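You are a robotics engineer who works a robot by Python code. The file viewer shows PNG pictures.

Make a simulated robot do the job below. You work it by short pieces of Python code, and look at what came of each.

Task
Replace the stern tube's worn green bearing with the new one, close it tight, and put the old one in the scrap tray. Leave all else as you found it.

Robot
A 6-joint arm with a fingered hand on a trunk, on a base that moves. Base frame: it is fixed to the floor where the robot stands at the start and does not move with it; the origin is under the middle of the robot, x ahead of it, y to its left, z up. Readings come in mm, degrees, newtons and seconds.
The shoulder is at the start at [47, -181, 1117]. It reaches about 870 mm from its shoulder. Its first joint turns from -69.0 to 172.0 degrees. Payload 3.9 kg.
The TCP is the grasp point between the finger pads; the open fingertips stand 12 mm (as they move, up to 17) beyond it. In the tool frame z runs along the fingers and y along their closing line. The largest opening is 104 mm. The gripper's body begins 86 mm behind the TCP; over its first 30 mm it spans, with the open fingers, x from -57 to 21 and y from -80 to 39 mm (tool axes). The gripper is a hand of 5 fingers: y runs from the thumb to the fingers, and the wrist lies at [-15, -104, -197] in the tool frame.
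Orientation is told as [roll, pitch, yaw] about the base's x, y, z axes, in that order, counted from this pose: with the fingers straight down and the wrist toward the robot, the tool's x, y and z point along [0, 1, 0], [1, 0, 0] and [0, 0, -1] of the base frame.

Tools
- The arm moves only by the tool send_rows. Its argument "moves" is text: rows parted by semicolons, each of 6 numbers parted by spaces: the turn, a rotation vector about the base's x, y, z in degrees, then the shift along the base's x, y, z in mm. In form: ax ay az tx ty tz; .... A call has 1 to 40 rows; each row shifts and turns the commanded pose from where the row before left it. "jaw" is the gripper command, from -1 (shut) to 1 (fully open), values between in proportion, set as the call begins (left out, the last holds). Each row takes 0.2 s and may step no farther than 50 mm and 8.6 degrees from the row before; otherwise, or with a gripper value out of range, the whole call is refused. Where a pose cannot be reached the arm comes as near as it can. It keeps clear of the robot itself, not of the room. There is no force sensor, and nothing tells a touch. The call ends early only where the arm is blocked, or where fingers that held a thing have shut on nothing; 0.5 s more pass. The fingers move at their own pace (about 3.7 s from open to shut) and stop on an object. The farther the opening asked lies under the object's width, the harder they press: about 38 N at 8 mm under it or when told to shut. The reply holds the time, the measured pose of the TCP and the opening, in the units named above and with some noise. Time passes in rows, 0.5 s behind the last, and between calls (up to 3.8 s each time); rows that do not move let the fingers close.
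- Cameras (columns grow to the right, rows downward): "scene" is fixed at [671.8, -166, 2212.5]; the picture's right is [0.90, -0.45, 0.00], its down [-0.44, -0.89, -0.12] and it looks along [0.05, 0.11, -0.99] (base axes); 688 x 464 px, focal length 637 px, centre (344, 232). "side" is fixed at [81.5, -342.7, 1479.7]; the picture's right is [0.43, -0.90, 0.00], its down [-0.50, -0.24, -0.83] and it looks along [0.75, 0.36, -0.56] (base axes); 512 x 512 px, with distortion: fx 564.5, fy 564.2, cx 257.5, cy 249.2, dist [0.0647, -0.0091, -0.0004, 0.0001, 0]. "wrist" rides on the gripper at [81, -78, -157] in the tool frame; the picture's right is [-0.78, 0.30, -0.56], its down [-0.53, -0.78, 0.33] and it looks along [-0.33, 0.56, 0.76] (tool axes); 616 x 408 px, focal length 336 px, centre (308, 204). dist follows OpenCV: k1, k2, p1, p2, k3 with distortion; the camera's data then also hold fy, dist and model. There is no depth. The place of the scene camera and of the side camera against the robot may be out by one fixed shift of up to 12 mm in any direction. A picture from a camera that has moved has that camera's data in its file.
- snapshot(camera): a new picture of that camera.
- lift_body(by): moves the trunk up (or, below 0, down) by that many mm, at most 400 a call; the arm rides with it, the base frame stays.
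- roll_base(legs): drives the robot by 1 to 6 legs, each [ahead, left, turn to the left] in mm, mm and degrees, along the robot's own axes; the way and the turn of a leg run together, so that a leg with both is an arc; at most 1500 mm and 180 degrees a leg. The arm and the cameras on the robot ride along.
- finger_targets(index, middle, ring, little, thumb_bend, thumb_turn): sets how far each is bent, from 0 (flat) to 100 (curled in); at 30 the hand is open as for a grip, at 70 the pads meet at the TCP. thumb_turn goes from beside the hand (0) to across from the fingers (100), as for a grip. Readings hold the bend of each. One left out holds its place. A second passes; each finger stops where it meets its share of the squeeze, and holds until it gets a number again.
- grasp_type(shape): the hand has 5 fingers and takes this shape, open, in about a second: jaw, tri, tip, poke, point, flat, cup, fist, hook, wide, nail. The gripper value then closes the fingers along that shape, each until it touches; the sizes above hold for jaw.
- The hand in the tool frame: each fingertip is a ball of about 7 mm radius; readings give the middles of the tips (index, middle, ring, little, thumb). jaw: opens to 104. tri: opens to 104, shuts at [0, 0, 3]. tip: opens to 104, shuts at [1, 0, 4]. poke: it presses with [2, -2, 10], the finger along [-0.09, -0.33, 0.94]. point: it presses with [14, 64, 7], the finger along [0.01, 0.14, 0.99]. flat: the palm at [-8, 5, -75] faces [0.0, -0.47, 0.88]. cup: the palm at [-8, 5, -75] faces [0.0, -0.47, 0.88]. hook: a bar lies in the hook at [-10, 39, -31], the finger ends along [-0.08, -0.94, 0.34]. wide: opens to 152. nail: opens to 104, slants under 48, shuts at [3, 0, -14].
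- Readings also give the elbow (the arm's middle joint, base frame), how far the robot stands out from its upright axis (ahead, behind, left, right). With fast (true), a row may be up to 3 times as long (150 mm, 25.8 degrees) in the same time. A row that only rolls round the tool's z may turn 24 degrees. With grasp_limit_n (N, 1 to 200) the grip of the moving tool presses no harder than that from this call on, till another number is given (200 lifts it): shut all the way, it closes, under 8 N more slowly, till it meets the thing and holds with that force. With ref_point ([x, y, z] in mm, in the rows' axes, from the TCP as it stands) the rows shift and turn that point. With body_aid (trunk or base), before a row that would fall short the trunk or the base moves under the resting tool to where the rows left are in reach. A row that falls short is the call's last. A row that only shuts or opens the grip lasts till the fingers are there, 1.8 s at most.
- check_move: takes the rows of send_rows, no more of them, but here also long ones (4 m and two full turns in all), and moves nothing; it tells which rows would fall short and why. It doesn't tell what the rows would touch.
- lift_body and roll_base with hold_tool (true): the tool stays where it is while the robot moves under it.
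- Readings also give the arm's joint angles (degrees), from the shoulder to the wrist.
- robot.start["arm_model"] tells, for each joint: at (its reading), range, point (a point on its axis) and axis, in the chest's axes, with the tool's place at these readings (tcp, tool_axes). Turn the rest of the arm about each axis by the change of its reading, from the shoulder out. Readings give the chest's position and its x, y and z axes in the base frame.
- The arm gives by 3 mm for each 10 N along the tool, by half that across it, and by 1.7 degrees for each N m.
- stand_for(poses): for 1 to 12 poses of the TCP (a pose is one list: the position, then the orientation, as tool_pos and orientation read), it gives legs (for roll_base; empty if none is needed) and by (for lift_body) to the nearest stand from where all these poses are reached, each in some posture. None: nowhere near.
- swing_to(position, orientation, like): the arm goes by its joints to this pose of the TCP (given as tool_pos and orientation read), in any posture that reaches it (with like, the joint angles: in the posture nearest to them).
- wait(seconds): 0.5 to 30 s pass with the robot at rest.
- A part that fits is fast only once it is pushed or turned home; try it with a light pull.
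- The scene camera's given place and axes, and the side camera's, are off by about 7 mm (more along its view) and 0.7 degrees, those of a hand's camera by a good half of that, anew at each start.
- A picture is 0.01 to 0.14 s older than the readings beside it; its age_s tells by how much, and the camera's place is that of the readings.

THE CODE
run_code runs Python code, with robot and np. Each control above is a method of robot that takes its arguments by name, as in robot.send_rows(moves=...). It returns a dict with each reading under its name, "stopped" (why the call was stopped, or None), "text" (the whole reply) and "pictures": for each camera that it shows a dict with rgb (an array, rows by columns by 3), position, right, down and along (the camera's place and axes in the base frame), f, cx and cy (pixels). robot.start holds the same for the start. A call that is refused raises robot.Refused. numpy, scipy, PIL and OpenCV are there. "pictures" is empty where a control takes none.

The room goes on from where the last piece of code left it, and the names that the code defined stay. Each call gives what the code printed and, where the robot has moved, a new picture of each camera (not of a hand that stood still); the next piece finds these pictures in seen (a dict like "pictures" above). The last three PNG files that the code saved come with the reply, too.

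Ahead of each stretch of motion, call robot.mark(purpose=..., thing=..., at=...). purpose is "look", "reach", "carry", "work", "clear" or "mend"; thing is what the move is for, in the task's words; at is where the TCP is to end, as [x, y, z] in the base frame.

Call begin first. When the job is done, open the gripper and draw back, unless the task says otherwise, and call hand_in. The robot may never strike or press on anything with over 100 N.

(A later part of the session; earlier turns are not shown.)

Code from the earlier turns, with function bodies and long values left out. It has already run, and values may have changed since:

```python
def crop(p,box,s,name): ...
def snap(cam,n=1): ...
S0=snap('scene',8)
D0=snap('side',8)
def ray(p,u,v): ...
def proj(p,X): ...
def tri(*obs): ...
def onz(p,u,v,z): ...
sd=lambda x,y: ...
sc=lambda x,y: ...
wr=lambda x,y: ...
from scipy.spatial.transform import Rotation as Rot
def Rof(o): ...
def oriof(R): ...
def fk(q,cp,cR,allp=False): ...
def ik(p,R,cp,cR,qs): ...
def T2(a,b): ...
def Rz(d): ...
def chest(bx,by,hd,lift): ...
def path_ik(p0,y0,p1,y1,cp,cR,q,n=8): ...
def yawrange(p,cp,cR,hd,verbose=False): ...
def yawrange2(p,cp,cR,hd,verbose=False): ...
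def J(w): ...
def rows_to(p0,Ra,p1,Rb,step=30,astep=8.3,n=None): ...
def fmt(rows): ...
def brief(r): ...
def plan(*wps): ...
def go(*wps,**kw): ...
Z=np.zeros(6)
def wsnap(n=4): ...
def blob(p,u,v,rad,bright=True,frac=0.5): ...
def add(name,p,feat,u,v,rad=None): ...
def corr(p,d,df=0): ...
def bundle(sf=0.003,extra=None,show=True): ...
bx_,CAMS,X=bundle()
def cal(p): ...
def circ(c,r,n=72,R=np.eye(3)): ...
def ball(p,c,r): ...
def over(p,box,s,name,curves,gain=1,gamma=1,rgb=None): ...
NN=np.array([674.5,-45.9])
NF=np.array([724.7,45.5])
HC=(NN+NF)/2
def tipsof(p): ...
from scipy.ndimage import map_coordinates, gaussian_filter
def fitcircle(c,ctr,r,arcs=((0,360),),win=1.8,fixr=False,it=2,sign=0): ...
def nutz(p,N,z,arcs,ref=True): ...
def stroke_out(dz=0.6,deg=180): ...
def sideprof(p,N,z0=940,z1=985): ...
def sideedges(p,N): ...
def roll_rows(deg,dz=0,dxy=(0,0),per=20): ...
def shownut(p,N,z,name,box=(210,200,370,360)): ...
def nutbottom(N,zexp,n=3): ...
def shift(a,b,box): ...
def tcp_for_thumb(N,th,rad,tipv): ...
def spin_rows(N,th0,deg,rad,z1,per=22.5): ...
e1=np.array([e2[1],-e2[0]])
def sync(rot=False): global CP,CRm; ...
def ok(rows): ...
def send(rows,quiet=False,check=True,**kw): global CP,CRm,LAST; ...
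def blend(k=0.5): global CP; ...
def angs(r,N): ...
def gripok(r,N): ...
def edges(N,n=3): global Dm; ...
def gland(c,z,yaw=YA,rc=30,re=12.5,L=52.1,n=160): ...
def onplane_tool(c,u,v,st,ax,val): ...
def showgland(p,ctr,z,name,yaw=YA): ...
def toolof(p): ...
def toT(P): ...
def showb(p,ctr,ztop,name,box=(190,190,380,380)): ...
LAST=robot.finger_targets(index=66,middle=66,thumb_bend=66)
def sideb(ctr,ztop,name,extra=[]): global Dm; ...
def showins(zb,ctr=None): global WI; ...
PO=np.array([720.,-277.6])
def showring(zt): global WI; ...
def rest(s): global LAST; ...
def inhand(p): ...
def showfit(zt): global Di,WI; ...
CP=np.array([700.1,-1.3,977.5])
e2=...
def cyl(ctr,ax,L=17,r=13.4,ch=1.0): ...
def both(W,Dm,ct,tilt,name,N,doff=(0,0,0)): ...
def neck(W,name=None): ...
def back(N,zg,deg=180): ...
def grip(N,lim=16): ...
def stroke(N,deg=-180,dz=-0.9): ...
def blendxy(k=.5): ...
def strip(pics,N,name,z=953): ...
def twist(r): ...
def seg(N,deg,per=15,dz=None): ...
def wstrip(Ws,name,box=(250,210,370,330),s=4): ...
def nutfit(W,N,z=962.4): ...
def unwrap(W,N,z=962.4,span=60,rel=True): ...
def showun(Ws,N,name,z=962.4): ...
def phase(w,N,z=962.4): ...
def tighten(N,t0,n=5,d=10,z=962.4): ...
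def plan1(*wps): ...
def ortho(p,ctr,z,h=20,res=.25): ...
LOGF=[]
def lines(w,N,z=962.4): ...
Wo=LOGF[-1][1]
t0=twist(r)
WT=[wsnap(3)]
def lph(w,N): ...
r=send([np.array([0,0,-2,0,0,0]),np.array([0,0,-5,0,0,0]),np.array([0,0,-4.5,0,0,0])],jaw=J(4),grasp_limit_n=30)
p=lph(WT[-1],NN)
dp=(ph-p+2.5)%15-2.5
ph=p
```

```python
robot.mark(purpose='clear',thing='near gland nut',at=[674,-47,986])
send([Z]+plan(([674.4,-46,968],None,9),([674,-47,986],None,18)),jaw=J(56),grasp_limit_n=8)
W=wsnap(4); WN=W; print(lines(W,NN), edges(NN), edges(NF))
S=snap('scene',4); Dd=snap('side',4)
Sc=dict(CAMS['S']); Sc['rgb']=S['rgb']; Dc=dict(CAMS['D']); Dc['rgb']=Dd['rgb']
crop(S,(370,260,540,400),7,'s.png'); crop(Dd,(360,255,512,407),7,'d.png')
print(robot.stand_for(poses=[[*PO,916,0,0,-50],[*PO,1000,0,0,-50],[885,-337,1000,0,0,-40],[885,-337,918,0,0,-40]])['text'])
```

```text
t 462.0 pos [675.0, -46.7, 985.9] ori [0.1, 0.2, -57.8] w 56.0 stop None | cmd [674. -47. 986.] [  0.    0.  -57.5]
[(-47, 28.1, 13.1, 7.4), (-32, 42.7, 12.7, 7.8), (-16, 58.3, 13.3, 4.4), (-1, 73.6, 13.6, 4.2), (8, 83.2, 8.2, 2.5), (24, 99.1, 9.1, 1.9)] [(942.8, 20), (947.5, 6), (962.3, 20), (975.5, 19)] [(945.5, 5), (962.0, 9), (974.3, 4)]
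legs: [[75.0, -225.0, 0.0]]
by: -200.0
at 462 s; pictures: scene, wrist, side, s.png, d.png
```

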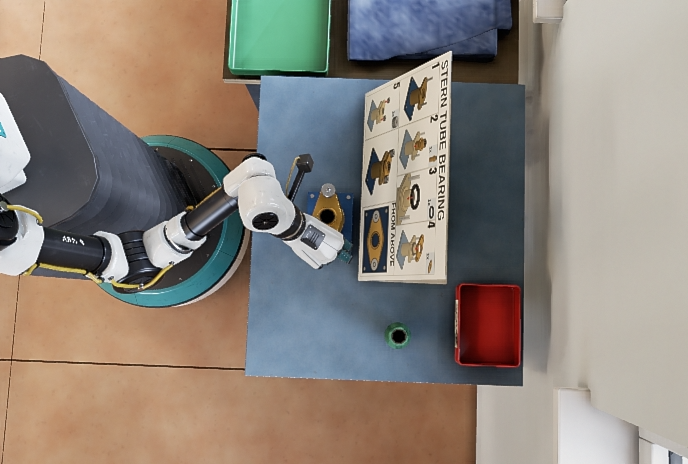

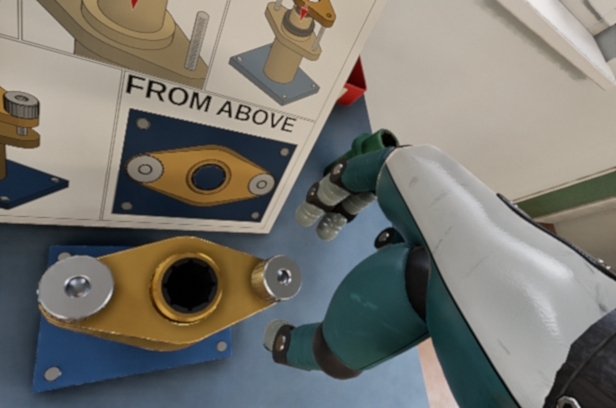

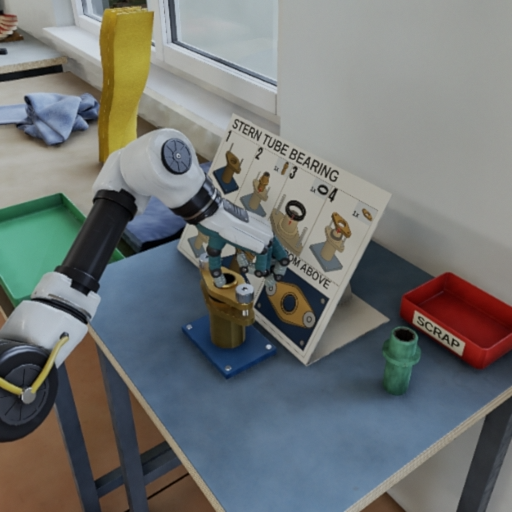

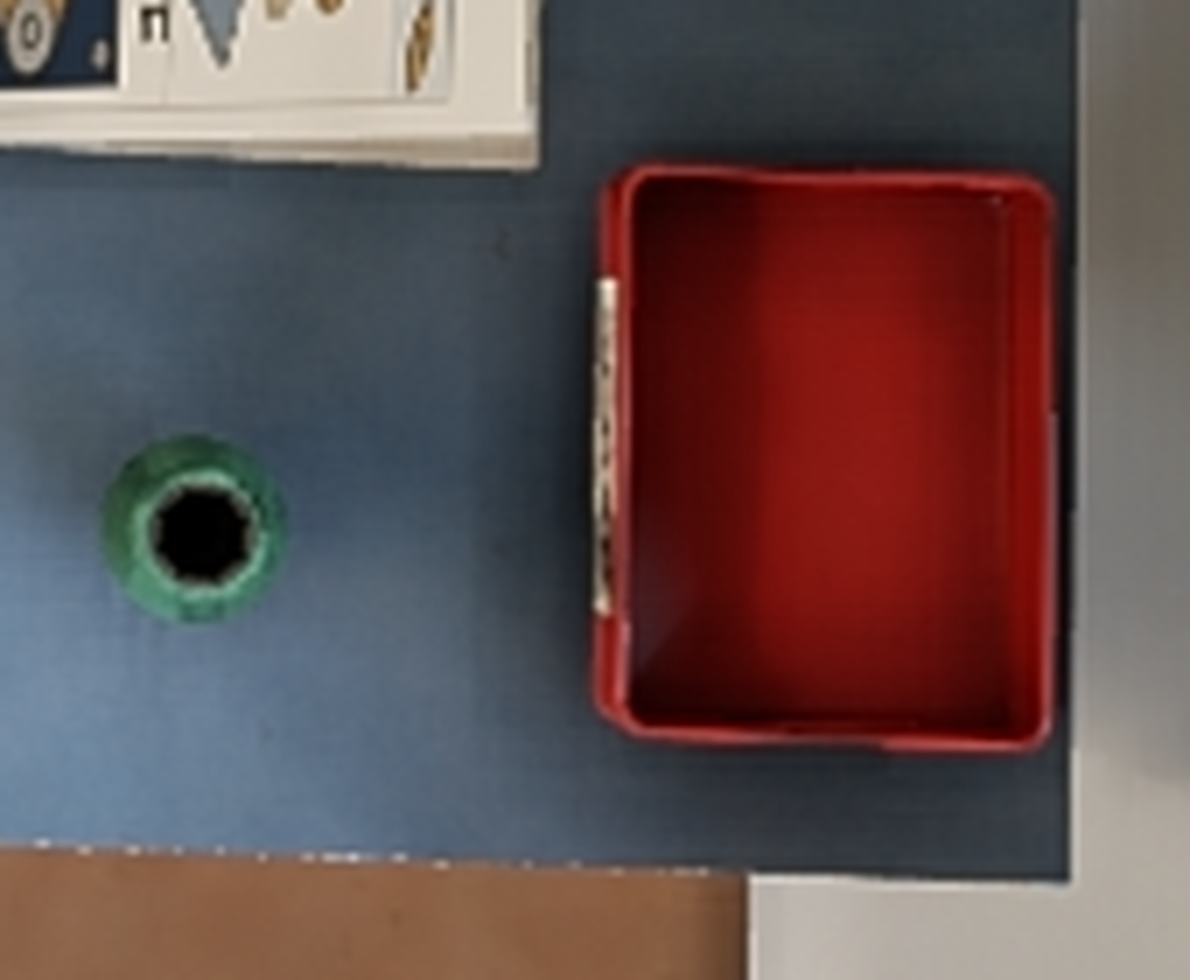

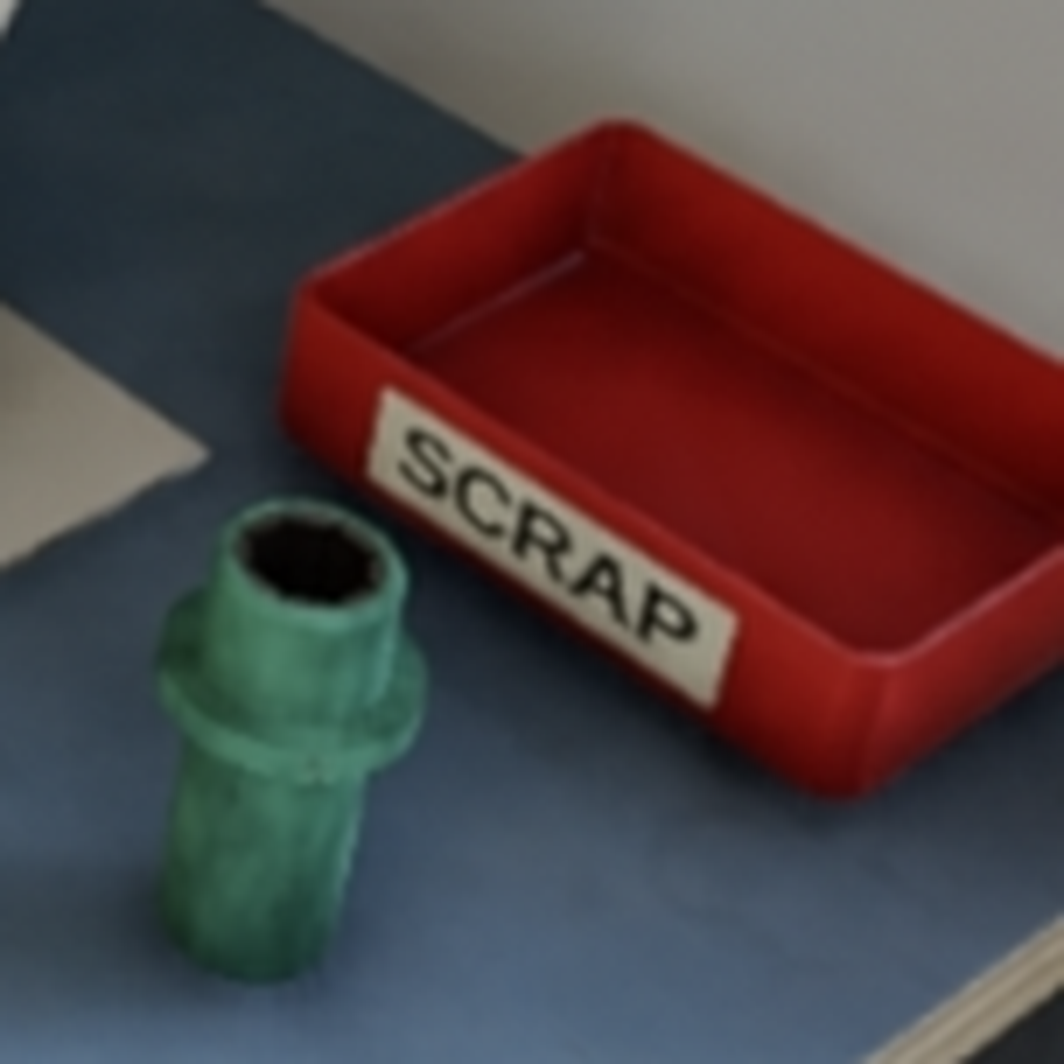

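```python
sp=lambda x,y:(Sc,370+x/7,260+y/7); dp_=lambda x,y:(Dc,360+x/7,255+y/7)
for nm,a,b in (('nl',(632,178),(300,290)),('fl',(1042,188),(620,122)),('nr',(630,726),(880,660)),('floor fl',(1002,200),(592,245)),('old',(202,535),(312,555))):
    P,res=tri(sp(*a),dp_(*b)); print(nm,P,res,toT(P))
P=onz(*sp(1040,738),860); print('fr',P,toT(P))
print(fitcircle(Sc,[*PO,923.5],14.5,win=3,it=3,sign=1),fitcircle(Dc,[*PO,923.5],14.5,win=3,it=3,sign=1))
print(LAST['text']); print(robot.start['text'][:1500])
crop(S,(0,0,688,464),2,'s.png'); crop(D0,(0,200,312,512),3,'d.png'); crop(S0,(0,0,688,464),2,'s0.png')
```

```text
nl [ 887.6 -246.1  862.5] [0.1 0.1] [ 283.2 -125. ]
fl [ 997.2 -304.8  859.9] [0.4 0.4] [ 407.5 -123.7]
nr [ 811.4 -389.9  862.7] [0.1 0.1] [ 285.6 -287.8]
floor fl [ 993.6 -305.7  821.7] [0.3 0.3] [ 404.8 -126.2]
old [ 720.5 -277.8  924.5] [0.1 0.1] [ 152.  -233.3]
fr [ 919.20536703 -448.12070353  860.        ] [ 408.1 -286.9]
(array([ 720.7752961 , -278.22903723,  923.5       ]), 14.79049710927041, 0.770991749548859) (array([ 720.66372693, -277.9172887 ,  923.5       ]), 14.644236029231775, 0.2982338978318282)
t: 462.0
tool_pos: [675.0, -46.7, 985.9]
orientation: [0.1, 0.2, -57.8]
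grip_width: 56.0
shape: tri
bend: [49.0, 49.0, 95.0, 96.0, 48.0, 100.0]
fingertips: [[9.4, 35.1, 3.8], [-8.8, 35.8, 4.3], [-24.7, -7.4, -57.6], [-35.2, -7.9, -61.8], [-0.2, -35.9, 3.5]]
joint angles: [12.9, 14.8, 0.0, 105.9, -16.0, -97.5, 51.9]
elbow: [335.7, 76.3, 1038.9]
joints allow a turn about the tool's z of: [40.0, -150.0]
trunk travel left (down, up): [-447.0, 11.0]
robot x, y, heading: [225.2, 341.6, 0.1]
stands out: [495.0, 302.0, 285.0, 455.0]
chest position: [198.7, 337.7, 1342.4]
chest axes: [[1.0, -0.0016, -0.0011], [0.0016, 1.0, 0.0027], [0.0011, -0.0027, 1.0]]
t: 0.0
tool_pos: [432.4, -430.5, 1104.5]
orientation: [0.0, 0.0, 0.1]
grip_width: 103.9
shape: jaw
bend: [30.0, 30.0, 30.0, 30.0, 30.0, 97.0]
fingertips: [[5.8, 58.0, 2.9], [-10.8, 58.4, 3.6], [-28.2, 59.0, 0.0], [-43.4, 57.0, -19.1], [0.0, -58.9, 1.7]]
joint angles: [41.1, 90.6, 0.0, 120.0, 88.4, -86.4, 30.0]
elbow: [72.2, -512.8, 1135.7]
trunk travel left (down, up): [-227.0, 230.0]
robot x, y, heading: [1.3, -1.9, -0.1]
stands out: [509.0, 284.0, 284.0, 582.0]
chest position: [7.8, -4.4, 1121.6]
chest axes: [[0.9901, 0.0006, -0.1402], [0.0, 1.0, 0.004], [0.1402, -0.0039, 0.9901]]
at 462 s; pictures: s.png, d.png, s0.png
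```

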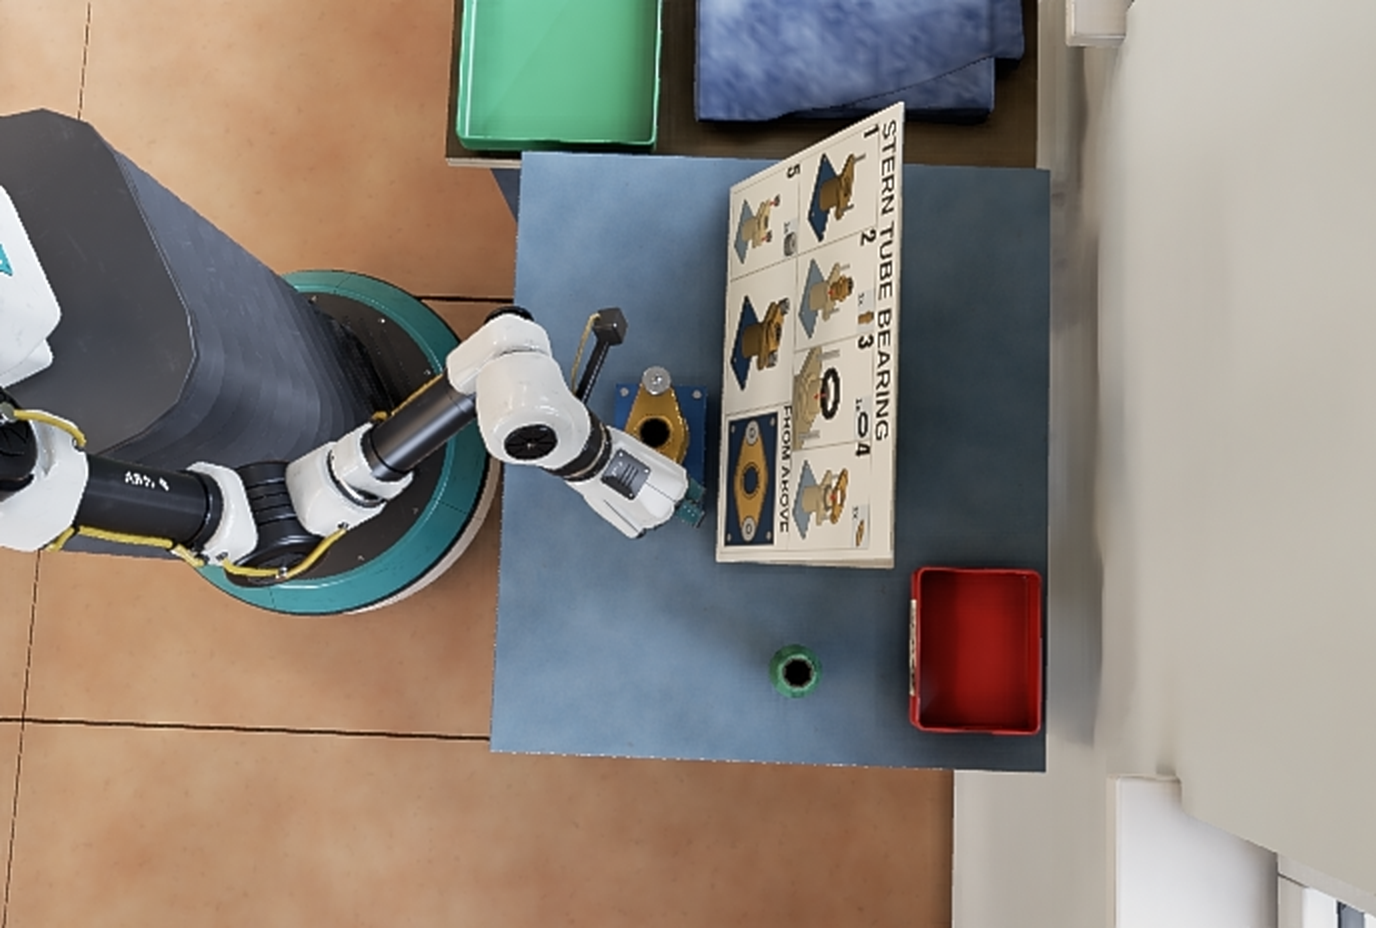

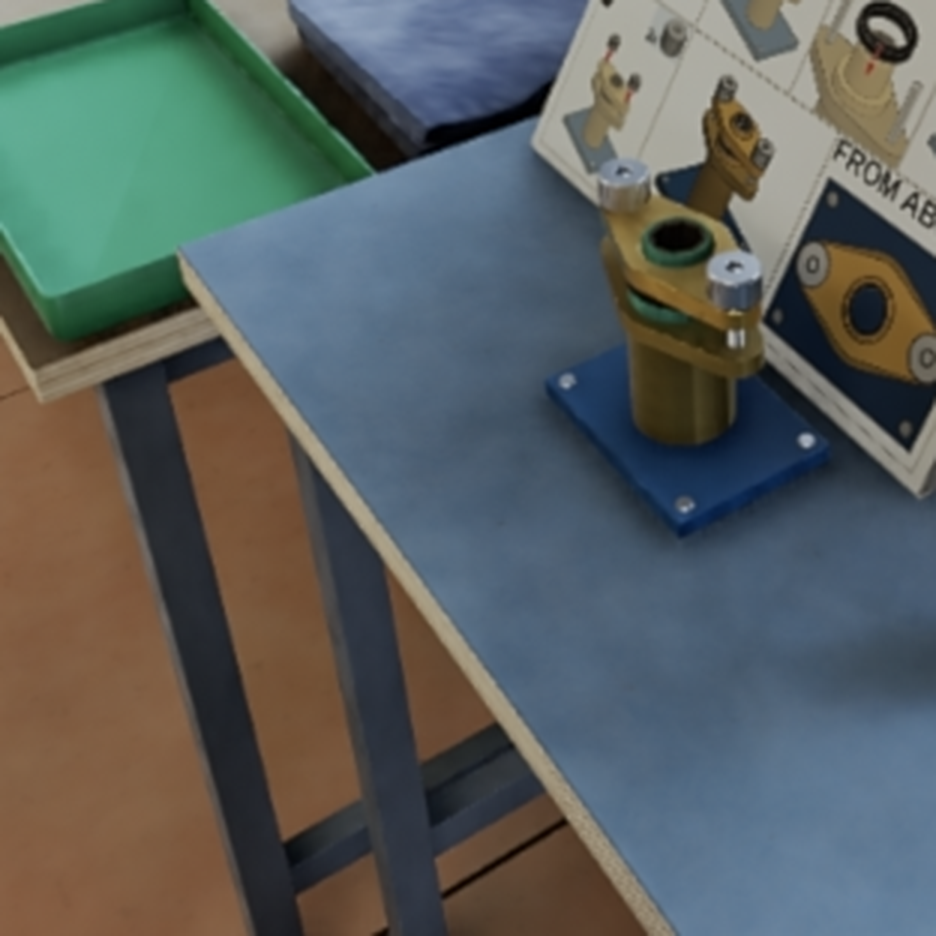

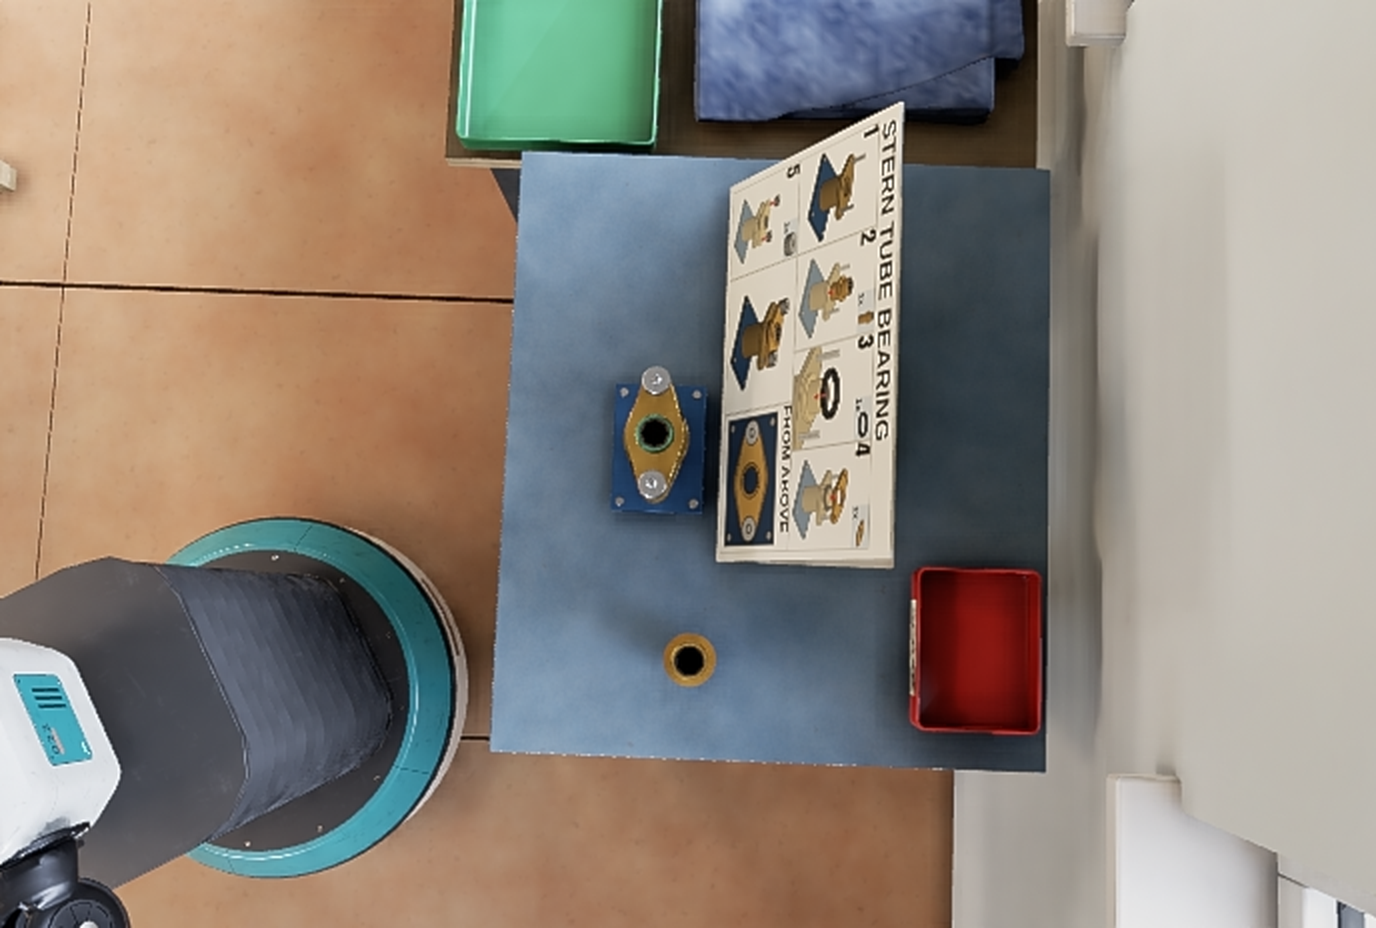

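```python
def Rz(a): return Rot.from_euler('z',a,degrees=True).as_matrix()
TT=lambda a,b: HC+a*e1+b*e2
B0=np.array([225.2,341.6]); c0=np.array([198.7,337.7,1342.4])-np.r_[B0,0]
qn=np.array(LAST['joint angles'])
def sol(B,hd,P,yaw,q):
    cp=np.r_[B,0]+Rz(hd)@c0; q,e=ik(np.array(P,float),Rof([0,0,yaw]),cp,Rz(hd),q); pts=fk(q,cp,Rz(hd),True)[2]
    return q,e,pts
q,e,pts=sol(B0,0,[*PO,916],-50,qn); print('pick here',q.round(),round(e,1),toT(pts[3]),pts[3][2].round()); qp=q
for be1,be2,hd in ((-490,-60,0),(-490,-100,0),(-490,-80,10),(-490,-120,10),(-490,-120,20),(-490,-160,20),(-500,-160,25),(-480,-180,15),(-490,-220,20)):
    B=TT(be1,be2); print(be1,be2,hd,B.round())
    for nm,P,yaw in (('pick',[*PO,916],-25),('over',[*TT(328,-232),978],-20),('put',[*TT(328,-232),918],-20)):
        q,e,pts=sol(B,hd,P,yaw,qp); print('   ',nm,q.round(),round(e,1),'elbow',toT(pts[3]),pts[3][2].round())
for z in (1100,1200):
    print(z,[ (onz(Sc,u/2,v/2,z)[:2]-B0).round() for u,v in ((45,110),(98,130),(160,260),(195,350),(180,400),(95,455))])
print([ (onz(Sc,u/2,v/2,300)[:2]).round() for u,v in ((330,578),(390,690),(385,735),(215,835))])
```

```text
pick here [ 26.  37.   0.  58.  12. -58.  38.] 0.0 [-262.5 -189.7] 1120.0
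-490 -60 0 [241. 183.]
    pick [  7.  33.   0.  92.  16. -66.  29.] 0.0 elbow [-249.5 -340.5] 1073.0
    over [ 66.  27.   0.  14.  16. -45.  -9.] 1.7 elbow [ -73.7 -208.5] 1250.0
    put [ 59.  26.   0.  14.  18. -37.  -8.] 16.2 elbow [ -84.7 -207.9] 1218.0
-490 -100 0 [222. 148.]
    pick [ 11.  26.   0.  91.  10. -69.  27.] 0.0 elbow [-246.9 -338.7] 1058.0
    over [ 66.  23.   0.  13.  12. -45.  -4.] 0.7 elbow [ -74.4 -227.2] 1251.0
    put [ 60.  22.   0.  13.  13. -36.  -3.] 15.3 elbow [ -85.5 -227.3] 1219.0
-490 -80 10 [232. 166.]
    pick [-11.  50.   0.  99.  21. -59.  51.] 0.0 elbow [-217.5 -419.3] 1131.0
    over [ 41.  39.   0.  47.  26. -58.   5.] 0.0 elbow [ -86.1 -256.9] 1172.0
    put [ 47.  36.   0.  29.  25. -45.  -2.] 0.0 elbow [ -76.6 -228.6] 1184.0
-490 -120 10 [212. 131.]
    pick [ -4.  41.   0.  99.  15. -66.  46.] 0.0 elbow [-220.3 -413.3] 1093.0
    over [ 43.  35.   0.  47.  20. -59.   8.] 0.0 elbow [ -85.5 -271.9] 1169.0
    put [ 48.  32.   0.  29.  19. -46.   3.] 0.0 elbow [ -78.4 -247.7] 1180.0
-490 -120 20 [212. 131.]
    pick [-44.  80.   0. 104.  16. -43.  99.] 0.9 elbow [-114.5 -460.1] 1282.0
    over [ 22.  52.   0.  61.  35. -58.  21.] 0.0 elbow [ -80.9 -323.3] 1167.0
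    put [ 25.  46.   0.  49.  32. -50.  16.] 0.0 elbow [ -83.1 -293.8] 1151.0
-490 -160 20 [193.  95.]
    pick [-21.  56.   0. 104.  17. -60.  70.] 0.0 elbow [-163.6 -479.7] 1162.0
    over [ 27.  47.   0.  60.  28. -60.  21.] 0.0 elbow [ -78.4 -330.6] 1157.0
    put [ 30.  42.   0.  48.  25. -51.  18.] 0.0 elbow [ -81.7 -305.3] 1146.0
-500 -160 25 [184. 100.]
    pick [-45.  80.   0. 103.  17. -46. 103.] 4.8 elbow [ -96.8 -466.6] 1282.0
    over [ 18.  55.   0.  61.  35. -57.  26.] 0.0 elbow [ -76.  -345.4] 1173.0
    put [ 23.  48.   0.  49.  32. -49.  21.] 0.0 elbow [ -80.1 -313.4] 1154.0
-480 -180 15 [192.  73.]
    pick [ -5.  38.   0. 102.  10. -70.  51.] 0.0 elbow [-198.  -443.8] 1083.0
    over [ 36.  37.   0.  57.  19. -63.  18.] 0.0 elbow [ -78.9 -320.2] 1147.0
    put [ 37.  33.   0.  45.  17. -52.  16.] 0.0 elbow [ -81.6 -301.8] 1143.0
-490 -220 20 [164.  43.]
    pick [ -5.  39.   0. 101.  10. -71.  56.] 0.0 elbow [-182.2 -463.4] 1088.0
    over [ 35.  39.   0.  56.  18. -62.  22.] 0.0 elbow [ -75.5 -337.5] 1151.0
    put [ 37.  35.   0.  44.  16. -51.  20.] 0.0 elbow [ -78.9 -317. ] 1147.0
1100 [array([106., 153.]), array([142., 114.]), array([143., -22.]), array([ 137., -111.]), array([ 107., -146.]), array([  19., -157.])]
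1200 [array([136.,  94.]), array([169.,  58.]), array([170., -65.]), array([ 165., -147.]), array([ 137., -179.]), array([  57., -189.])]
[array([183., 108.]), array([193., -82.]), array([ 159., -139.]), array([-127., -158.])]
at 462 s; pictures: none, as the robot has not moved
```

```python
PO=np.array([720.6,-277.9])
for yw in (-34,-38,-42,-46,-50):
    rows=plan(([690,-170,984],(-57.5+yw)/2-3,34),([717,-265,972],yw,34),([*PO,960],yw,18),([*PO,946],yw,14))
    g=ok(rows+[np.array([0,0,0,0,0,-30]),np.array([0,0,0,0,0,45]),np.array([0,0,0,0,0,45])]); print(yw,g)
    if g[0]: break
robot.mark(purpose='reach',thing='worn green bearing',at=[*PO,916])
r=send(rows,jaw=J(58))
W=wsnap(3); c=cal(W)
uv=proj(c,[*PO,915])[0].astype(int)
over(c,(uv[0]-80,uv[1]-80,uv[0]+80,uv[1]+80),5,'t.png',[circ([*PO,923.5],14.6),circ([*PO,921.5],19.3),circ([*PO,897],27.5)])
print(fitcircle(c,[*PO,923.5],14.6,win=3,it=3,sign=1),toolof(W)[0])
```

```text
-34 (True, 'every row is in reach')
t 465.1 pos [720.3, -277.7, 942.9] ori [0.0, 0.3, -33.9] w 57.2 stop None | cmd [ 720.6 -277.9  946. ] [  0.   0. -34.]
(array([ 720.76285569, -276.20396954,  923.5       ]), 15.180971079817004, 0.09387712664430214) [ 721.71634113 -277.38318828  942.90400668]
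at 465 s; pictures: scene, wrist, side, t.png
```

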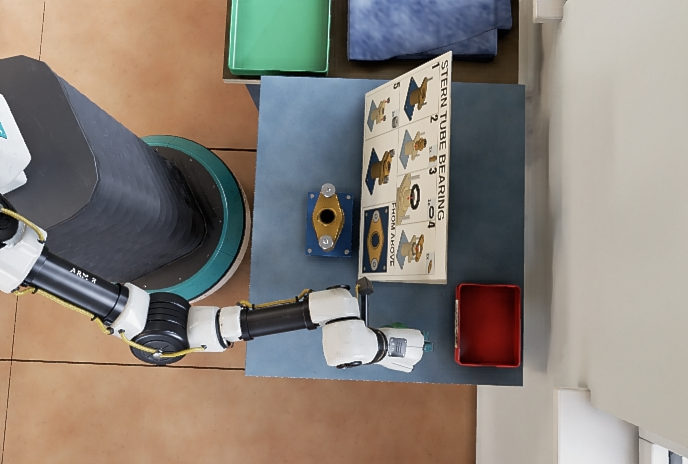

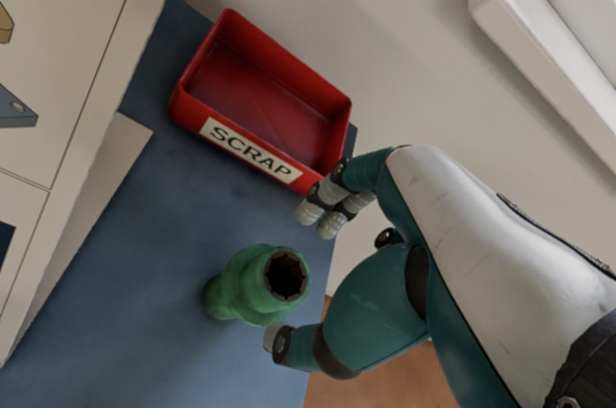

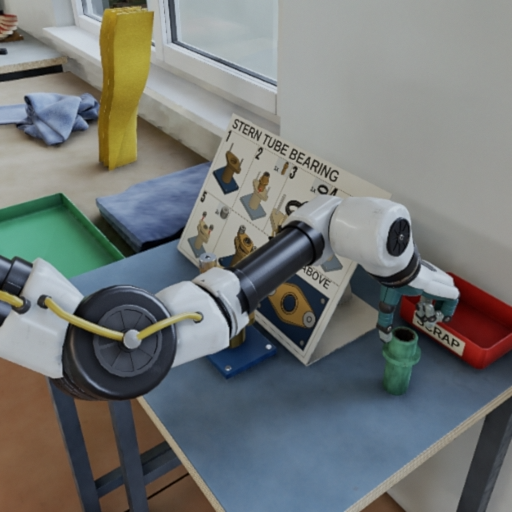

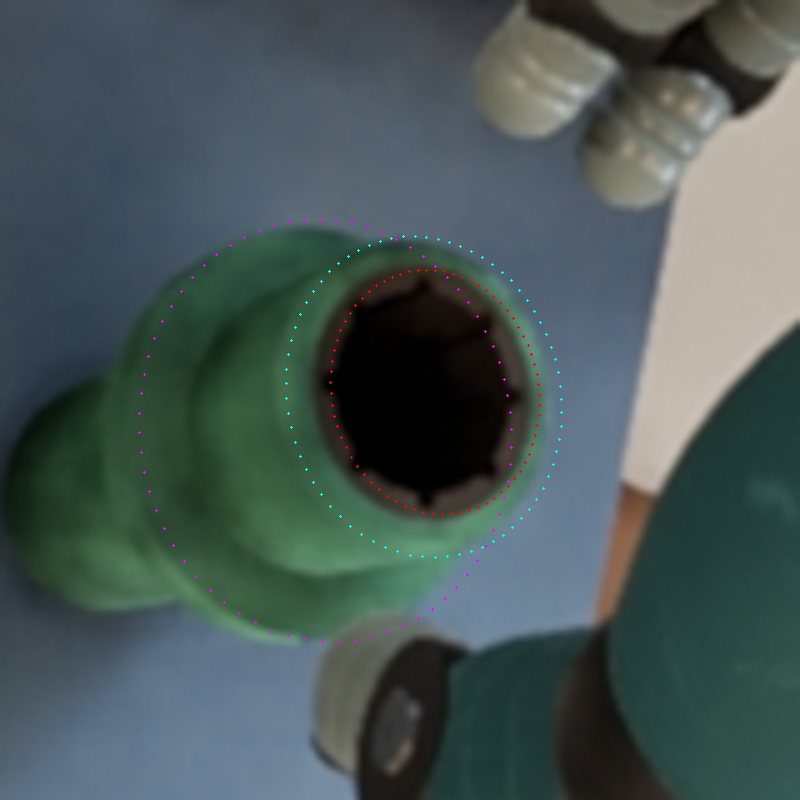

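```python
P=CP[:2]+[-0.8,0.9]; CP[2]=943.5
go(([*P,920],None,12),([*P,916],None,4),jaw=J(50))
send([Z],jaw=J(35),grasp_limit_n=10)
r=send([Z],jaw=J(20),grasp_limit_n=20); print(angs(r,PO)); zgrip=r['tool_pos'][2]
WA=wsnap(3)
if 22<r['grip_width']<40 and abs(twist(r))<8:
    robot.mark(purpose='carry',thing='worn green bearing',at=[*TT(330,-238),918])
    r=go(([*P,924],None,8),([*P,998],None,25),([*P,1008],None,10))
    print(angs(r,PO))
W=wsnap(3); WB=W; print(shift(WA,WB,(290,235,335,290)))
Dm=snap('side',4); crop(Dm,(330,200,512,420),5,'d.png')
```

```text
t 466.2 pos [721.0, -278.5, 916.7] ori [0.0, 0.3, -33.9] w 49.1 stop None | cmd [ 719.8 -277.   916. ] [  0.   0. -34.]
t 467.6 pos [720.8, -277.5, 916.2] ori [0.0, 0.3, -33.9] w 34.1 stop None | cmd [ 719.8 -277.   916. ] [  0.   0. -34.]
t 468.5 pos [721.2, -277.3, 916.3] ori [0.0, 0.3, -33.9] w 30.7 stop None | cmd [ 719.8 -277.   916. ] [  0.   0. -34.]
('nut in tool', array([-0.8, -0.2]), 'ang', array([ 20., -23., 179.]), 'rad', array([25.1, 23.2, 22.8]), [[7.8, 23.4, 3.6], [-9.8, 21.2, 3.4], [-0.3, -23.0, 3.4]], [58.0, 59.0, 100.0, 100.0, 58.0, 100.0])
t 470.0 pos [721.5, -276.7, 1010.1] ori [0.0, 0.3, -33.9] w 30.6 stop None | cmd [ 719.8 -277.  1008. ] [  0.   0. -34.]
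('nut in tool', array([-1.5, -0.1]), 'ang', array([ 22., -21., 177.]), 'rad', array([25.3, 22.8, 23. ]), [[7.8, 23.4, 3.6], [-9.8, 21.2, 3.4], [-0.3, -23.0, 3.4]], [58.0, 59.0, 100.0, 100.0, 58.0, 100.0])
(array([-0.31,  0.01], dtype=float32), 0.987)
at 470 s; pictures: scene, wrist, side, d.png
```

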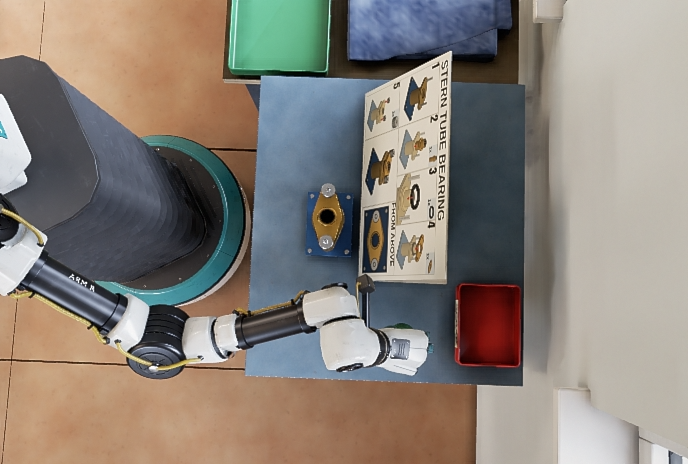

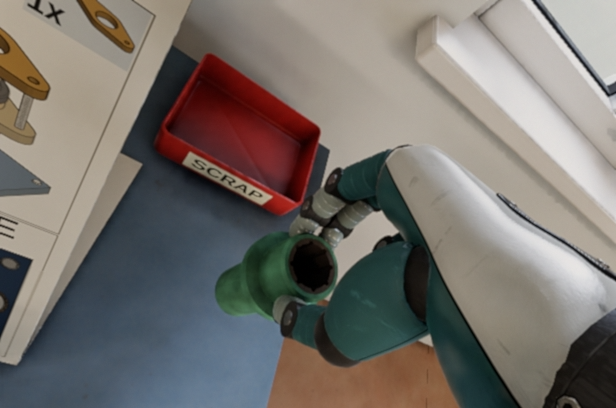

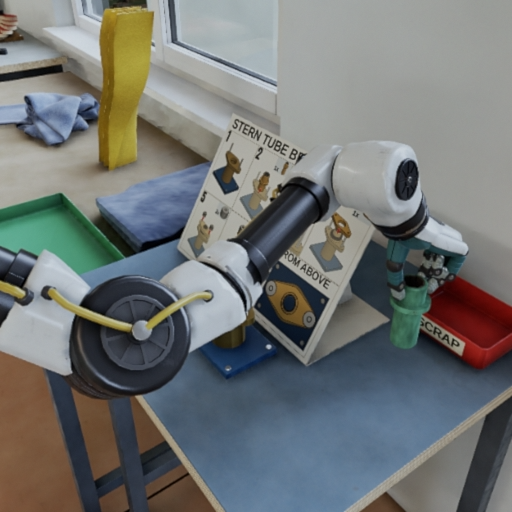

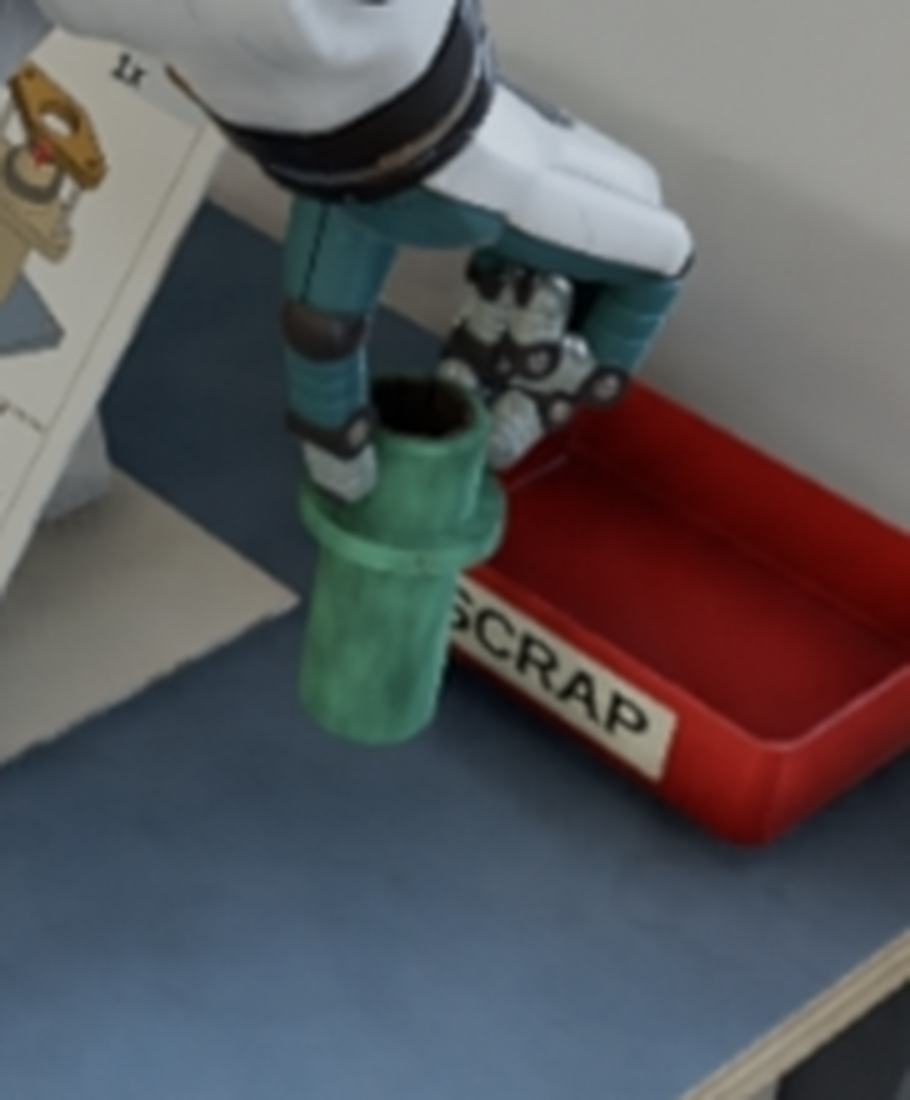

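```python
B0=np.array(LAST['robot x, y, heading'][:2]); Bt=TT(-492,-195); th=20.
D=Bt-B0; h=np.radians(th/2); leg=Rz(-th/2-0.1)[:2,:2]@D/(np.sin(h)/h); print(B0,Bt,D,leg)
rel=np.array(LAST['tool_pos'][:2])-B0; relc=W['position'][:2]-B0; rele=np.array(LAST['elbow'][:2])-B0
for s in np.linspace(0.001,1,6):
    hs=h*s; Ba=B0+Rz(th*s/2)[:2,:2]@leg*s*np.sin(hs)/hs; Bb=B0+leg*s; R2=Rz(th*s)[:2,:2]
    print(round(s,1),'base',toT(Ba),'tcp',toT(Ba+R2@rel),'cam',toT(Ba+R2@relc),'elbow',toT(Ba+R2@rele),'| straight: base',toT(Bb),'tcp',toT(Bb+R2@rel))
print(W['position'],LAST['elbow'])
for nm,P,yaw in (('over',[*TT(330,-238),1000],-14),('put',[*TT(330,-238),918],-14)):
    q,e,pts=sol(Bt,th,P,yaw,qp); print('   ',nm,q.round(),round(e,1),'elbow',toT(pts[3]),pts[3][2].round())
# window sill beside the bench
print([toT(onz(cal(W),u,v,z)) for u,v in ((436,17),(416,35)) for z in (850,950,1050)])
print(tri((cal(W),436,17),(Sc,1167/2,778/2)),tri((cal(W),416,35),(Sc,1115/2,778/2)))
```

```text
[225.2 341.6] [174.488745    65.73307114] [ -50.711255   -275.86692886] [ -98.80413283 -264.03726758]
0.0 base [-580.3   70.9] tcp [ 152.4 -231.8] cam [  83.  -144.4] elbow [-263.4 -243.5] | straight: base [-580.3   70.9] tcp [ 152.4 -231.8]
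0.2 base [-570.3   15.5] tcp [ 181.8 -235.4] cam [ 106.5 -153. ] elbow [-232.2 -276. ] | straight: base [-572.2   15.2] tcp [ 179.9 -235.8]
0.4 base [-556.4  -39.1] tcp [ 211.4 -237. ] cam [ 130.5 -160. ] elbow [-198.8 -306.3] | straight: base [-564.1  -40.6] tcp [ 203.6 -238.5]
0.6 base [-538.7  -92.5] tcp [ 240.9 -236.5] cam [ 154.9 -165.3] elbow [-163.4 -334.3] | straight: base [-556.   -96.3] tcp [ 223.6 -240.3]
0.8 base [-517.4 -144.7] tcp [ 270.4 -233.9] cam [ 179.6 -169. ] elbow [-126.1 -359.6] | straight: base [-547.9 -152. ] tcp [ 239.9 -241.3]
1.0 base [-492.5 -195.2] tcp [ 299.6 -229.3] cam [ 204.5 -170.8] elbow [ -87.2 -382.3] | straight: base [-539.8 -207.8] tcp [ 252.3 -241.9]
[ 702.8 -166.6 1168.4] [351.5, -86.6, 1154.1]
    over [ 33.  45.   0.  59.  29. -63.  14.] 0.0 elbow [ -71.6 -346.2] 1164.0
    put [ 35.  40.   0.  43.  27. -50.   8.] 0.0 elbow [ -76.  -315.8] 1154.0
[array([ 986.5, -517. ]), array([ 703. , -400.1]), array([ 419.4, -283.1]), array([ 836.3, -455.3]), array([ 600. , -357.7]), array([ 363.7, -260.2])]
(array([ 973.5, -503.2, 1027.8]), array([0.1, 0.1])) (array([ 941.8, -479.6, 1014.7]), array([9.8, 9.8]))
at 470 s; pictures: none, as the robot has not moved
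```

```python
r=robot.roll_base(legs=[[round(float(leg[0])),round(float(leg[1])),20]]); LAST=r; print(r['text'])
sync(rot=True); print(toT(CP),toT(np.array(r['robot x, y, heading'][:2])))
W=wsnap(3); print(shift(WB,W,(290,235,335,290)))
```

```text
t: 472.9
tool_pos: [857.5, -331.4, 1011.4]
orientation: [-0.1, 0.2, -13.3]
grip_width: 30.1
shape: tri
bend: [58.0, 58.0, 100.0, 100.0, 58.0, 100.0]
fingertips: [[9.4, 23.3, 4.0], [-9.0, 22.5, 4.9], [-25.3, -5.1, -65.2], [-37.4, -6.2, -70.2], [-1.7, -22.1, 2.7]]
joint angles: [23.4, 47.9, 0.0, 74.6, 30.0, -68.5, 23.3]
elbow: [444.7, -285.9, 1152.0]
trunk travel left (down, up): [-447.0, 11.0]
robot x, y, heading: [175.0, 67.4, 20.9]
stands out: [547.0, 307.0, 284.0, 680.0]
chest position: [151.0, 54.4, 1344.0]
chest axes: [[0.9352, 0.3541, -0.0017], [-0.3541, 0.9352, 0.0035], [0.0028, -0.0027, 1.0]]
[ 297.8 -214.3] [-492.4 -193.3]
(array([ 0.96, -0.13], dtype=float32), 0.951)
at 473 s; pictures: scene, wrist, side
```

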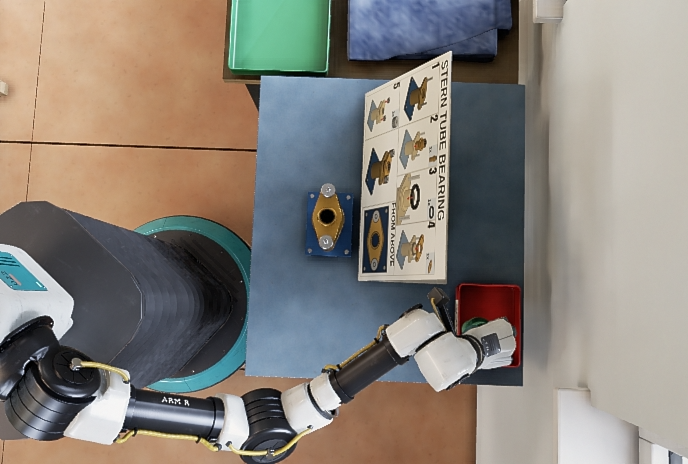

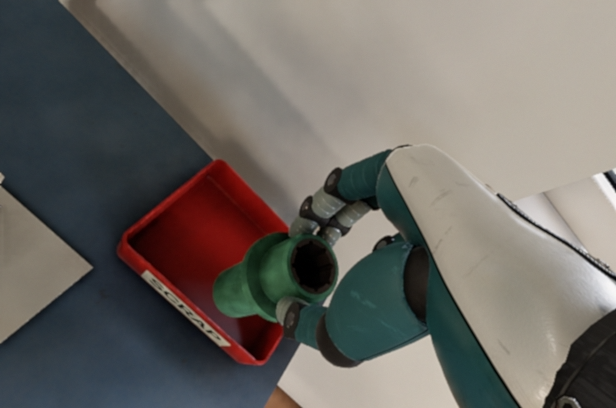

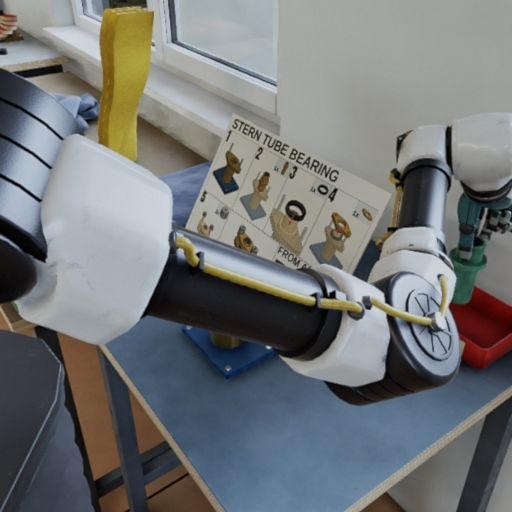

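```python
def trayshow(W,name):
    c=cal(W); tp,R=toolof(W)
    def rect(z): 
        C=[(283,-124),(408,-124),(408,-288),(284,-288),(283,-124)]
        return np.vstack([np.linspace([*TT(*a),z],[*TT(*b),z],25) for a,b in zip(C[:-1],C[1:])])
    over(c,(90,130,370,400),4,name,[rect(861),circ([*TT(332,-236),822],19.3),circ(tp+R@[0,0,96],19.3),circ(tp+R@[0,0,-7],15)],gamma=.7)
trayshow(W,'t.png'); trayshow(WB,'u.png')
print(shift(WB,W,(212,272,232,315)))
rows=plan(([*TT(326,-232),992],-13.3,22),([*TT(332,-236),972],-13.3,22),([*TT(332,-236),934],-13.3,19),([*TT(332,-236),926],-13.3,8)); print(ok(rows+[np.array([0,0,0,0,0,-12])]))
```

```text
(array([ 2.18, -7.02], dtype=float32), 0.454)
(True, 'every row is in reach')
at 473 s; pictures: scene, wrist, side, t.png, u.png
```

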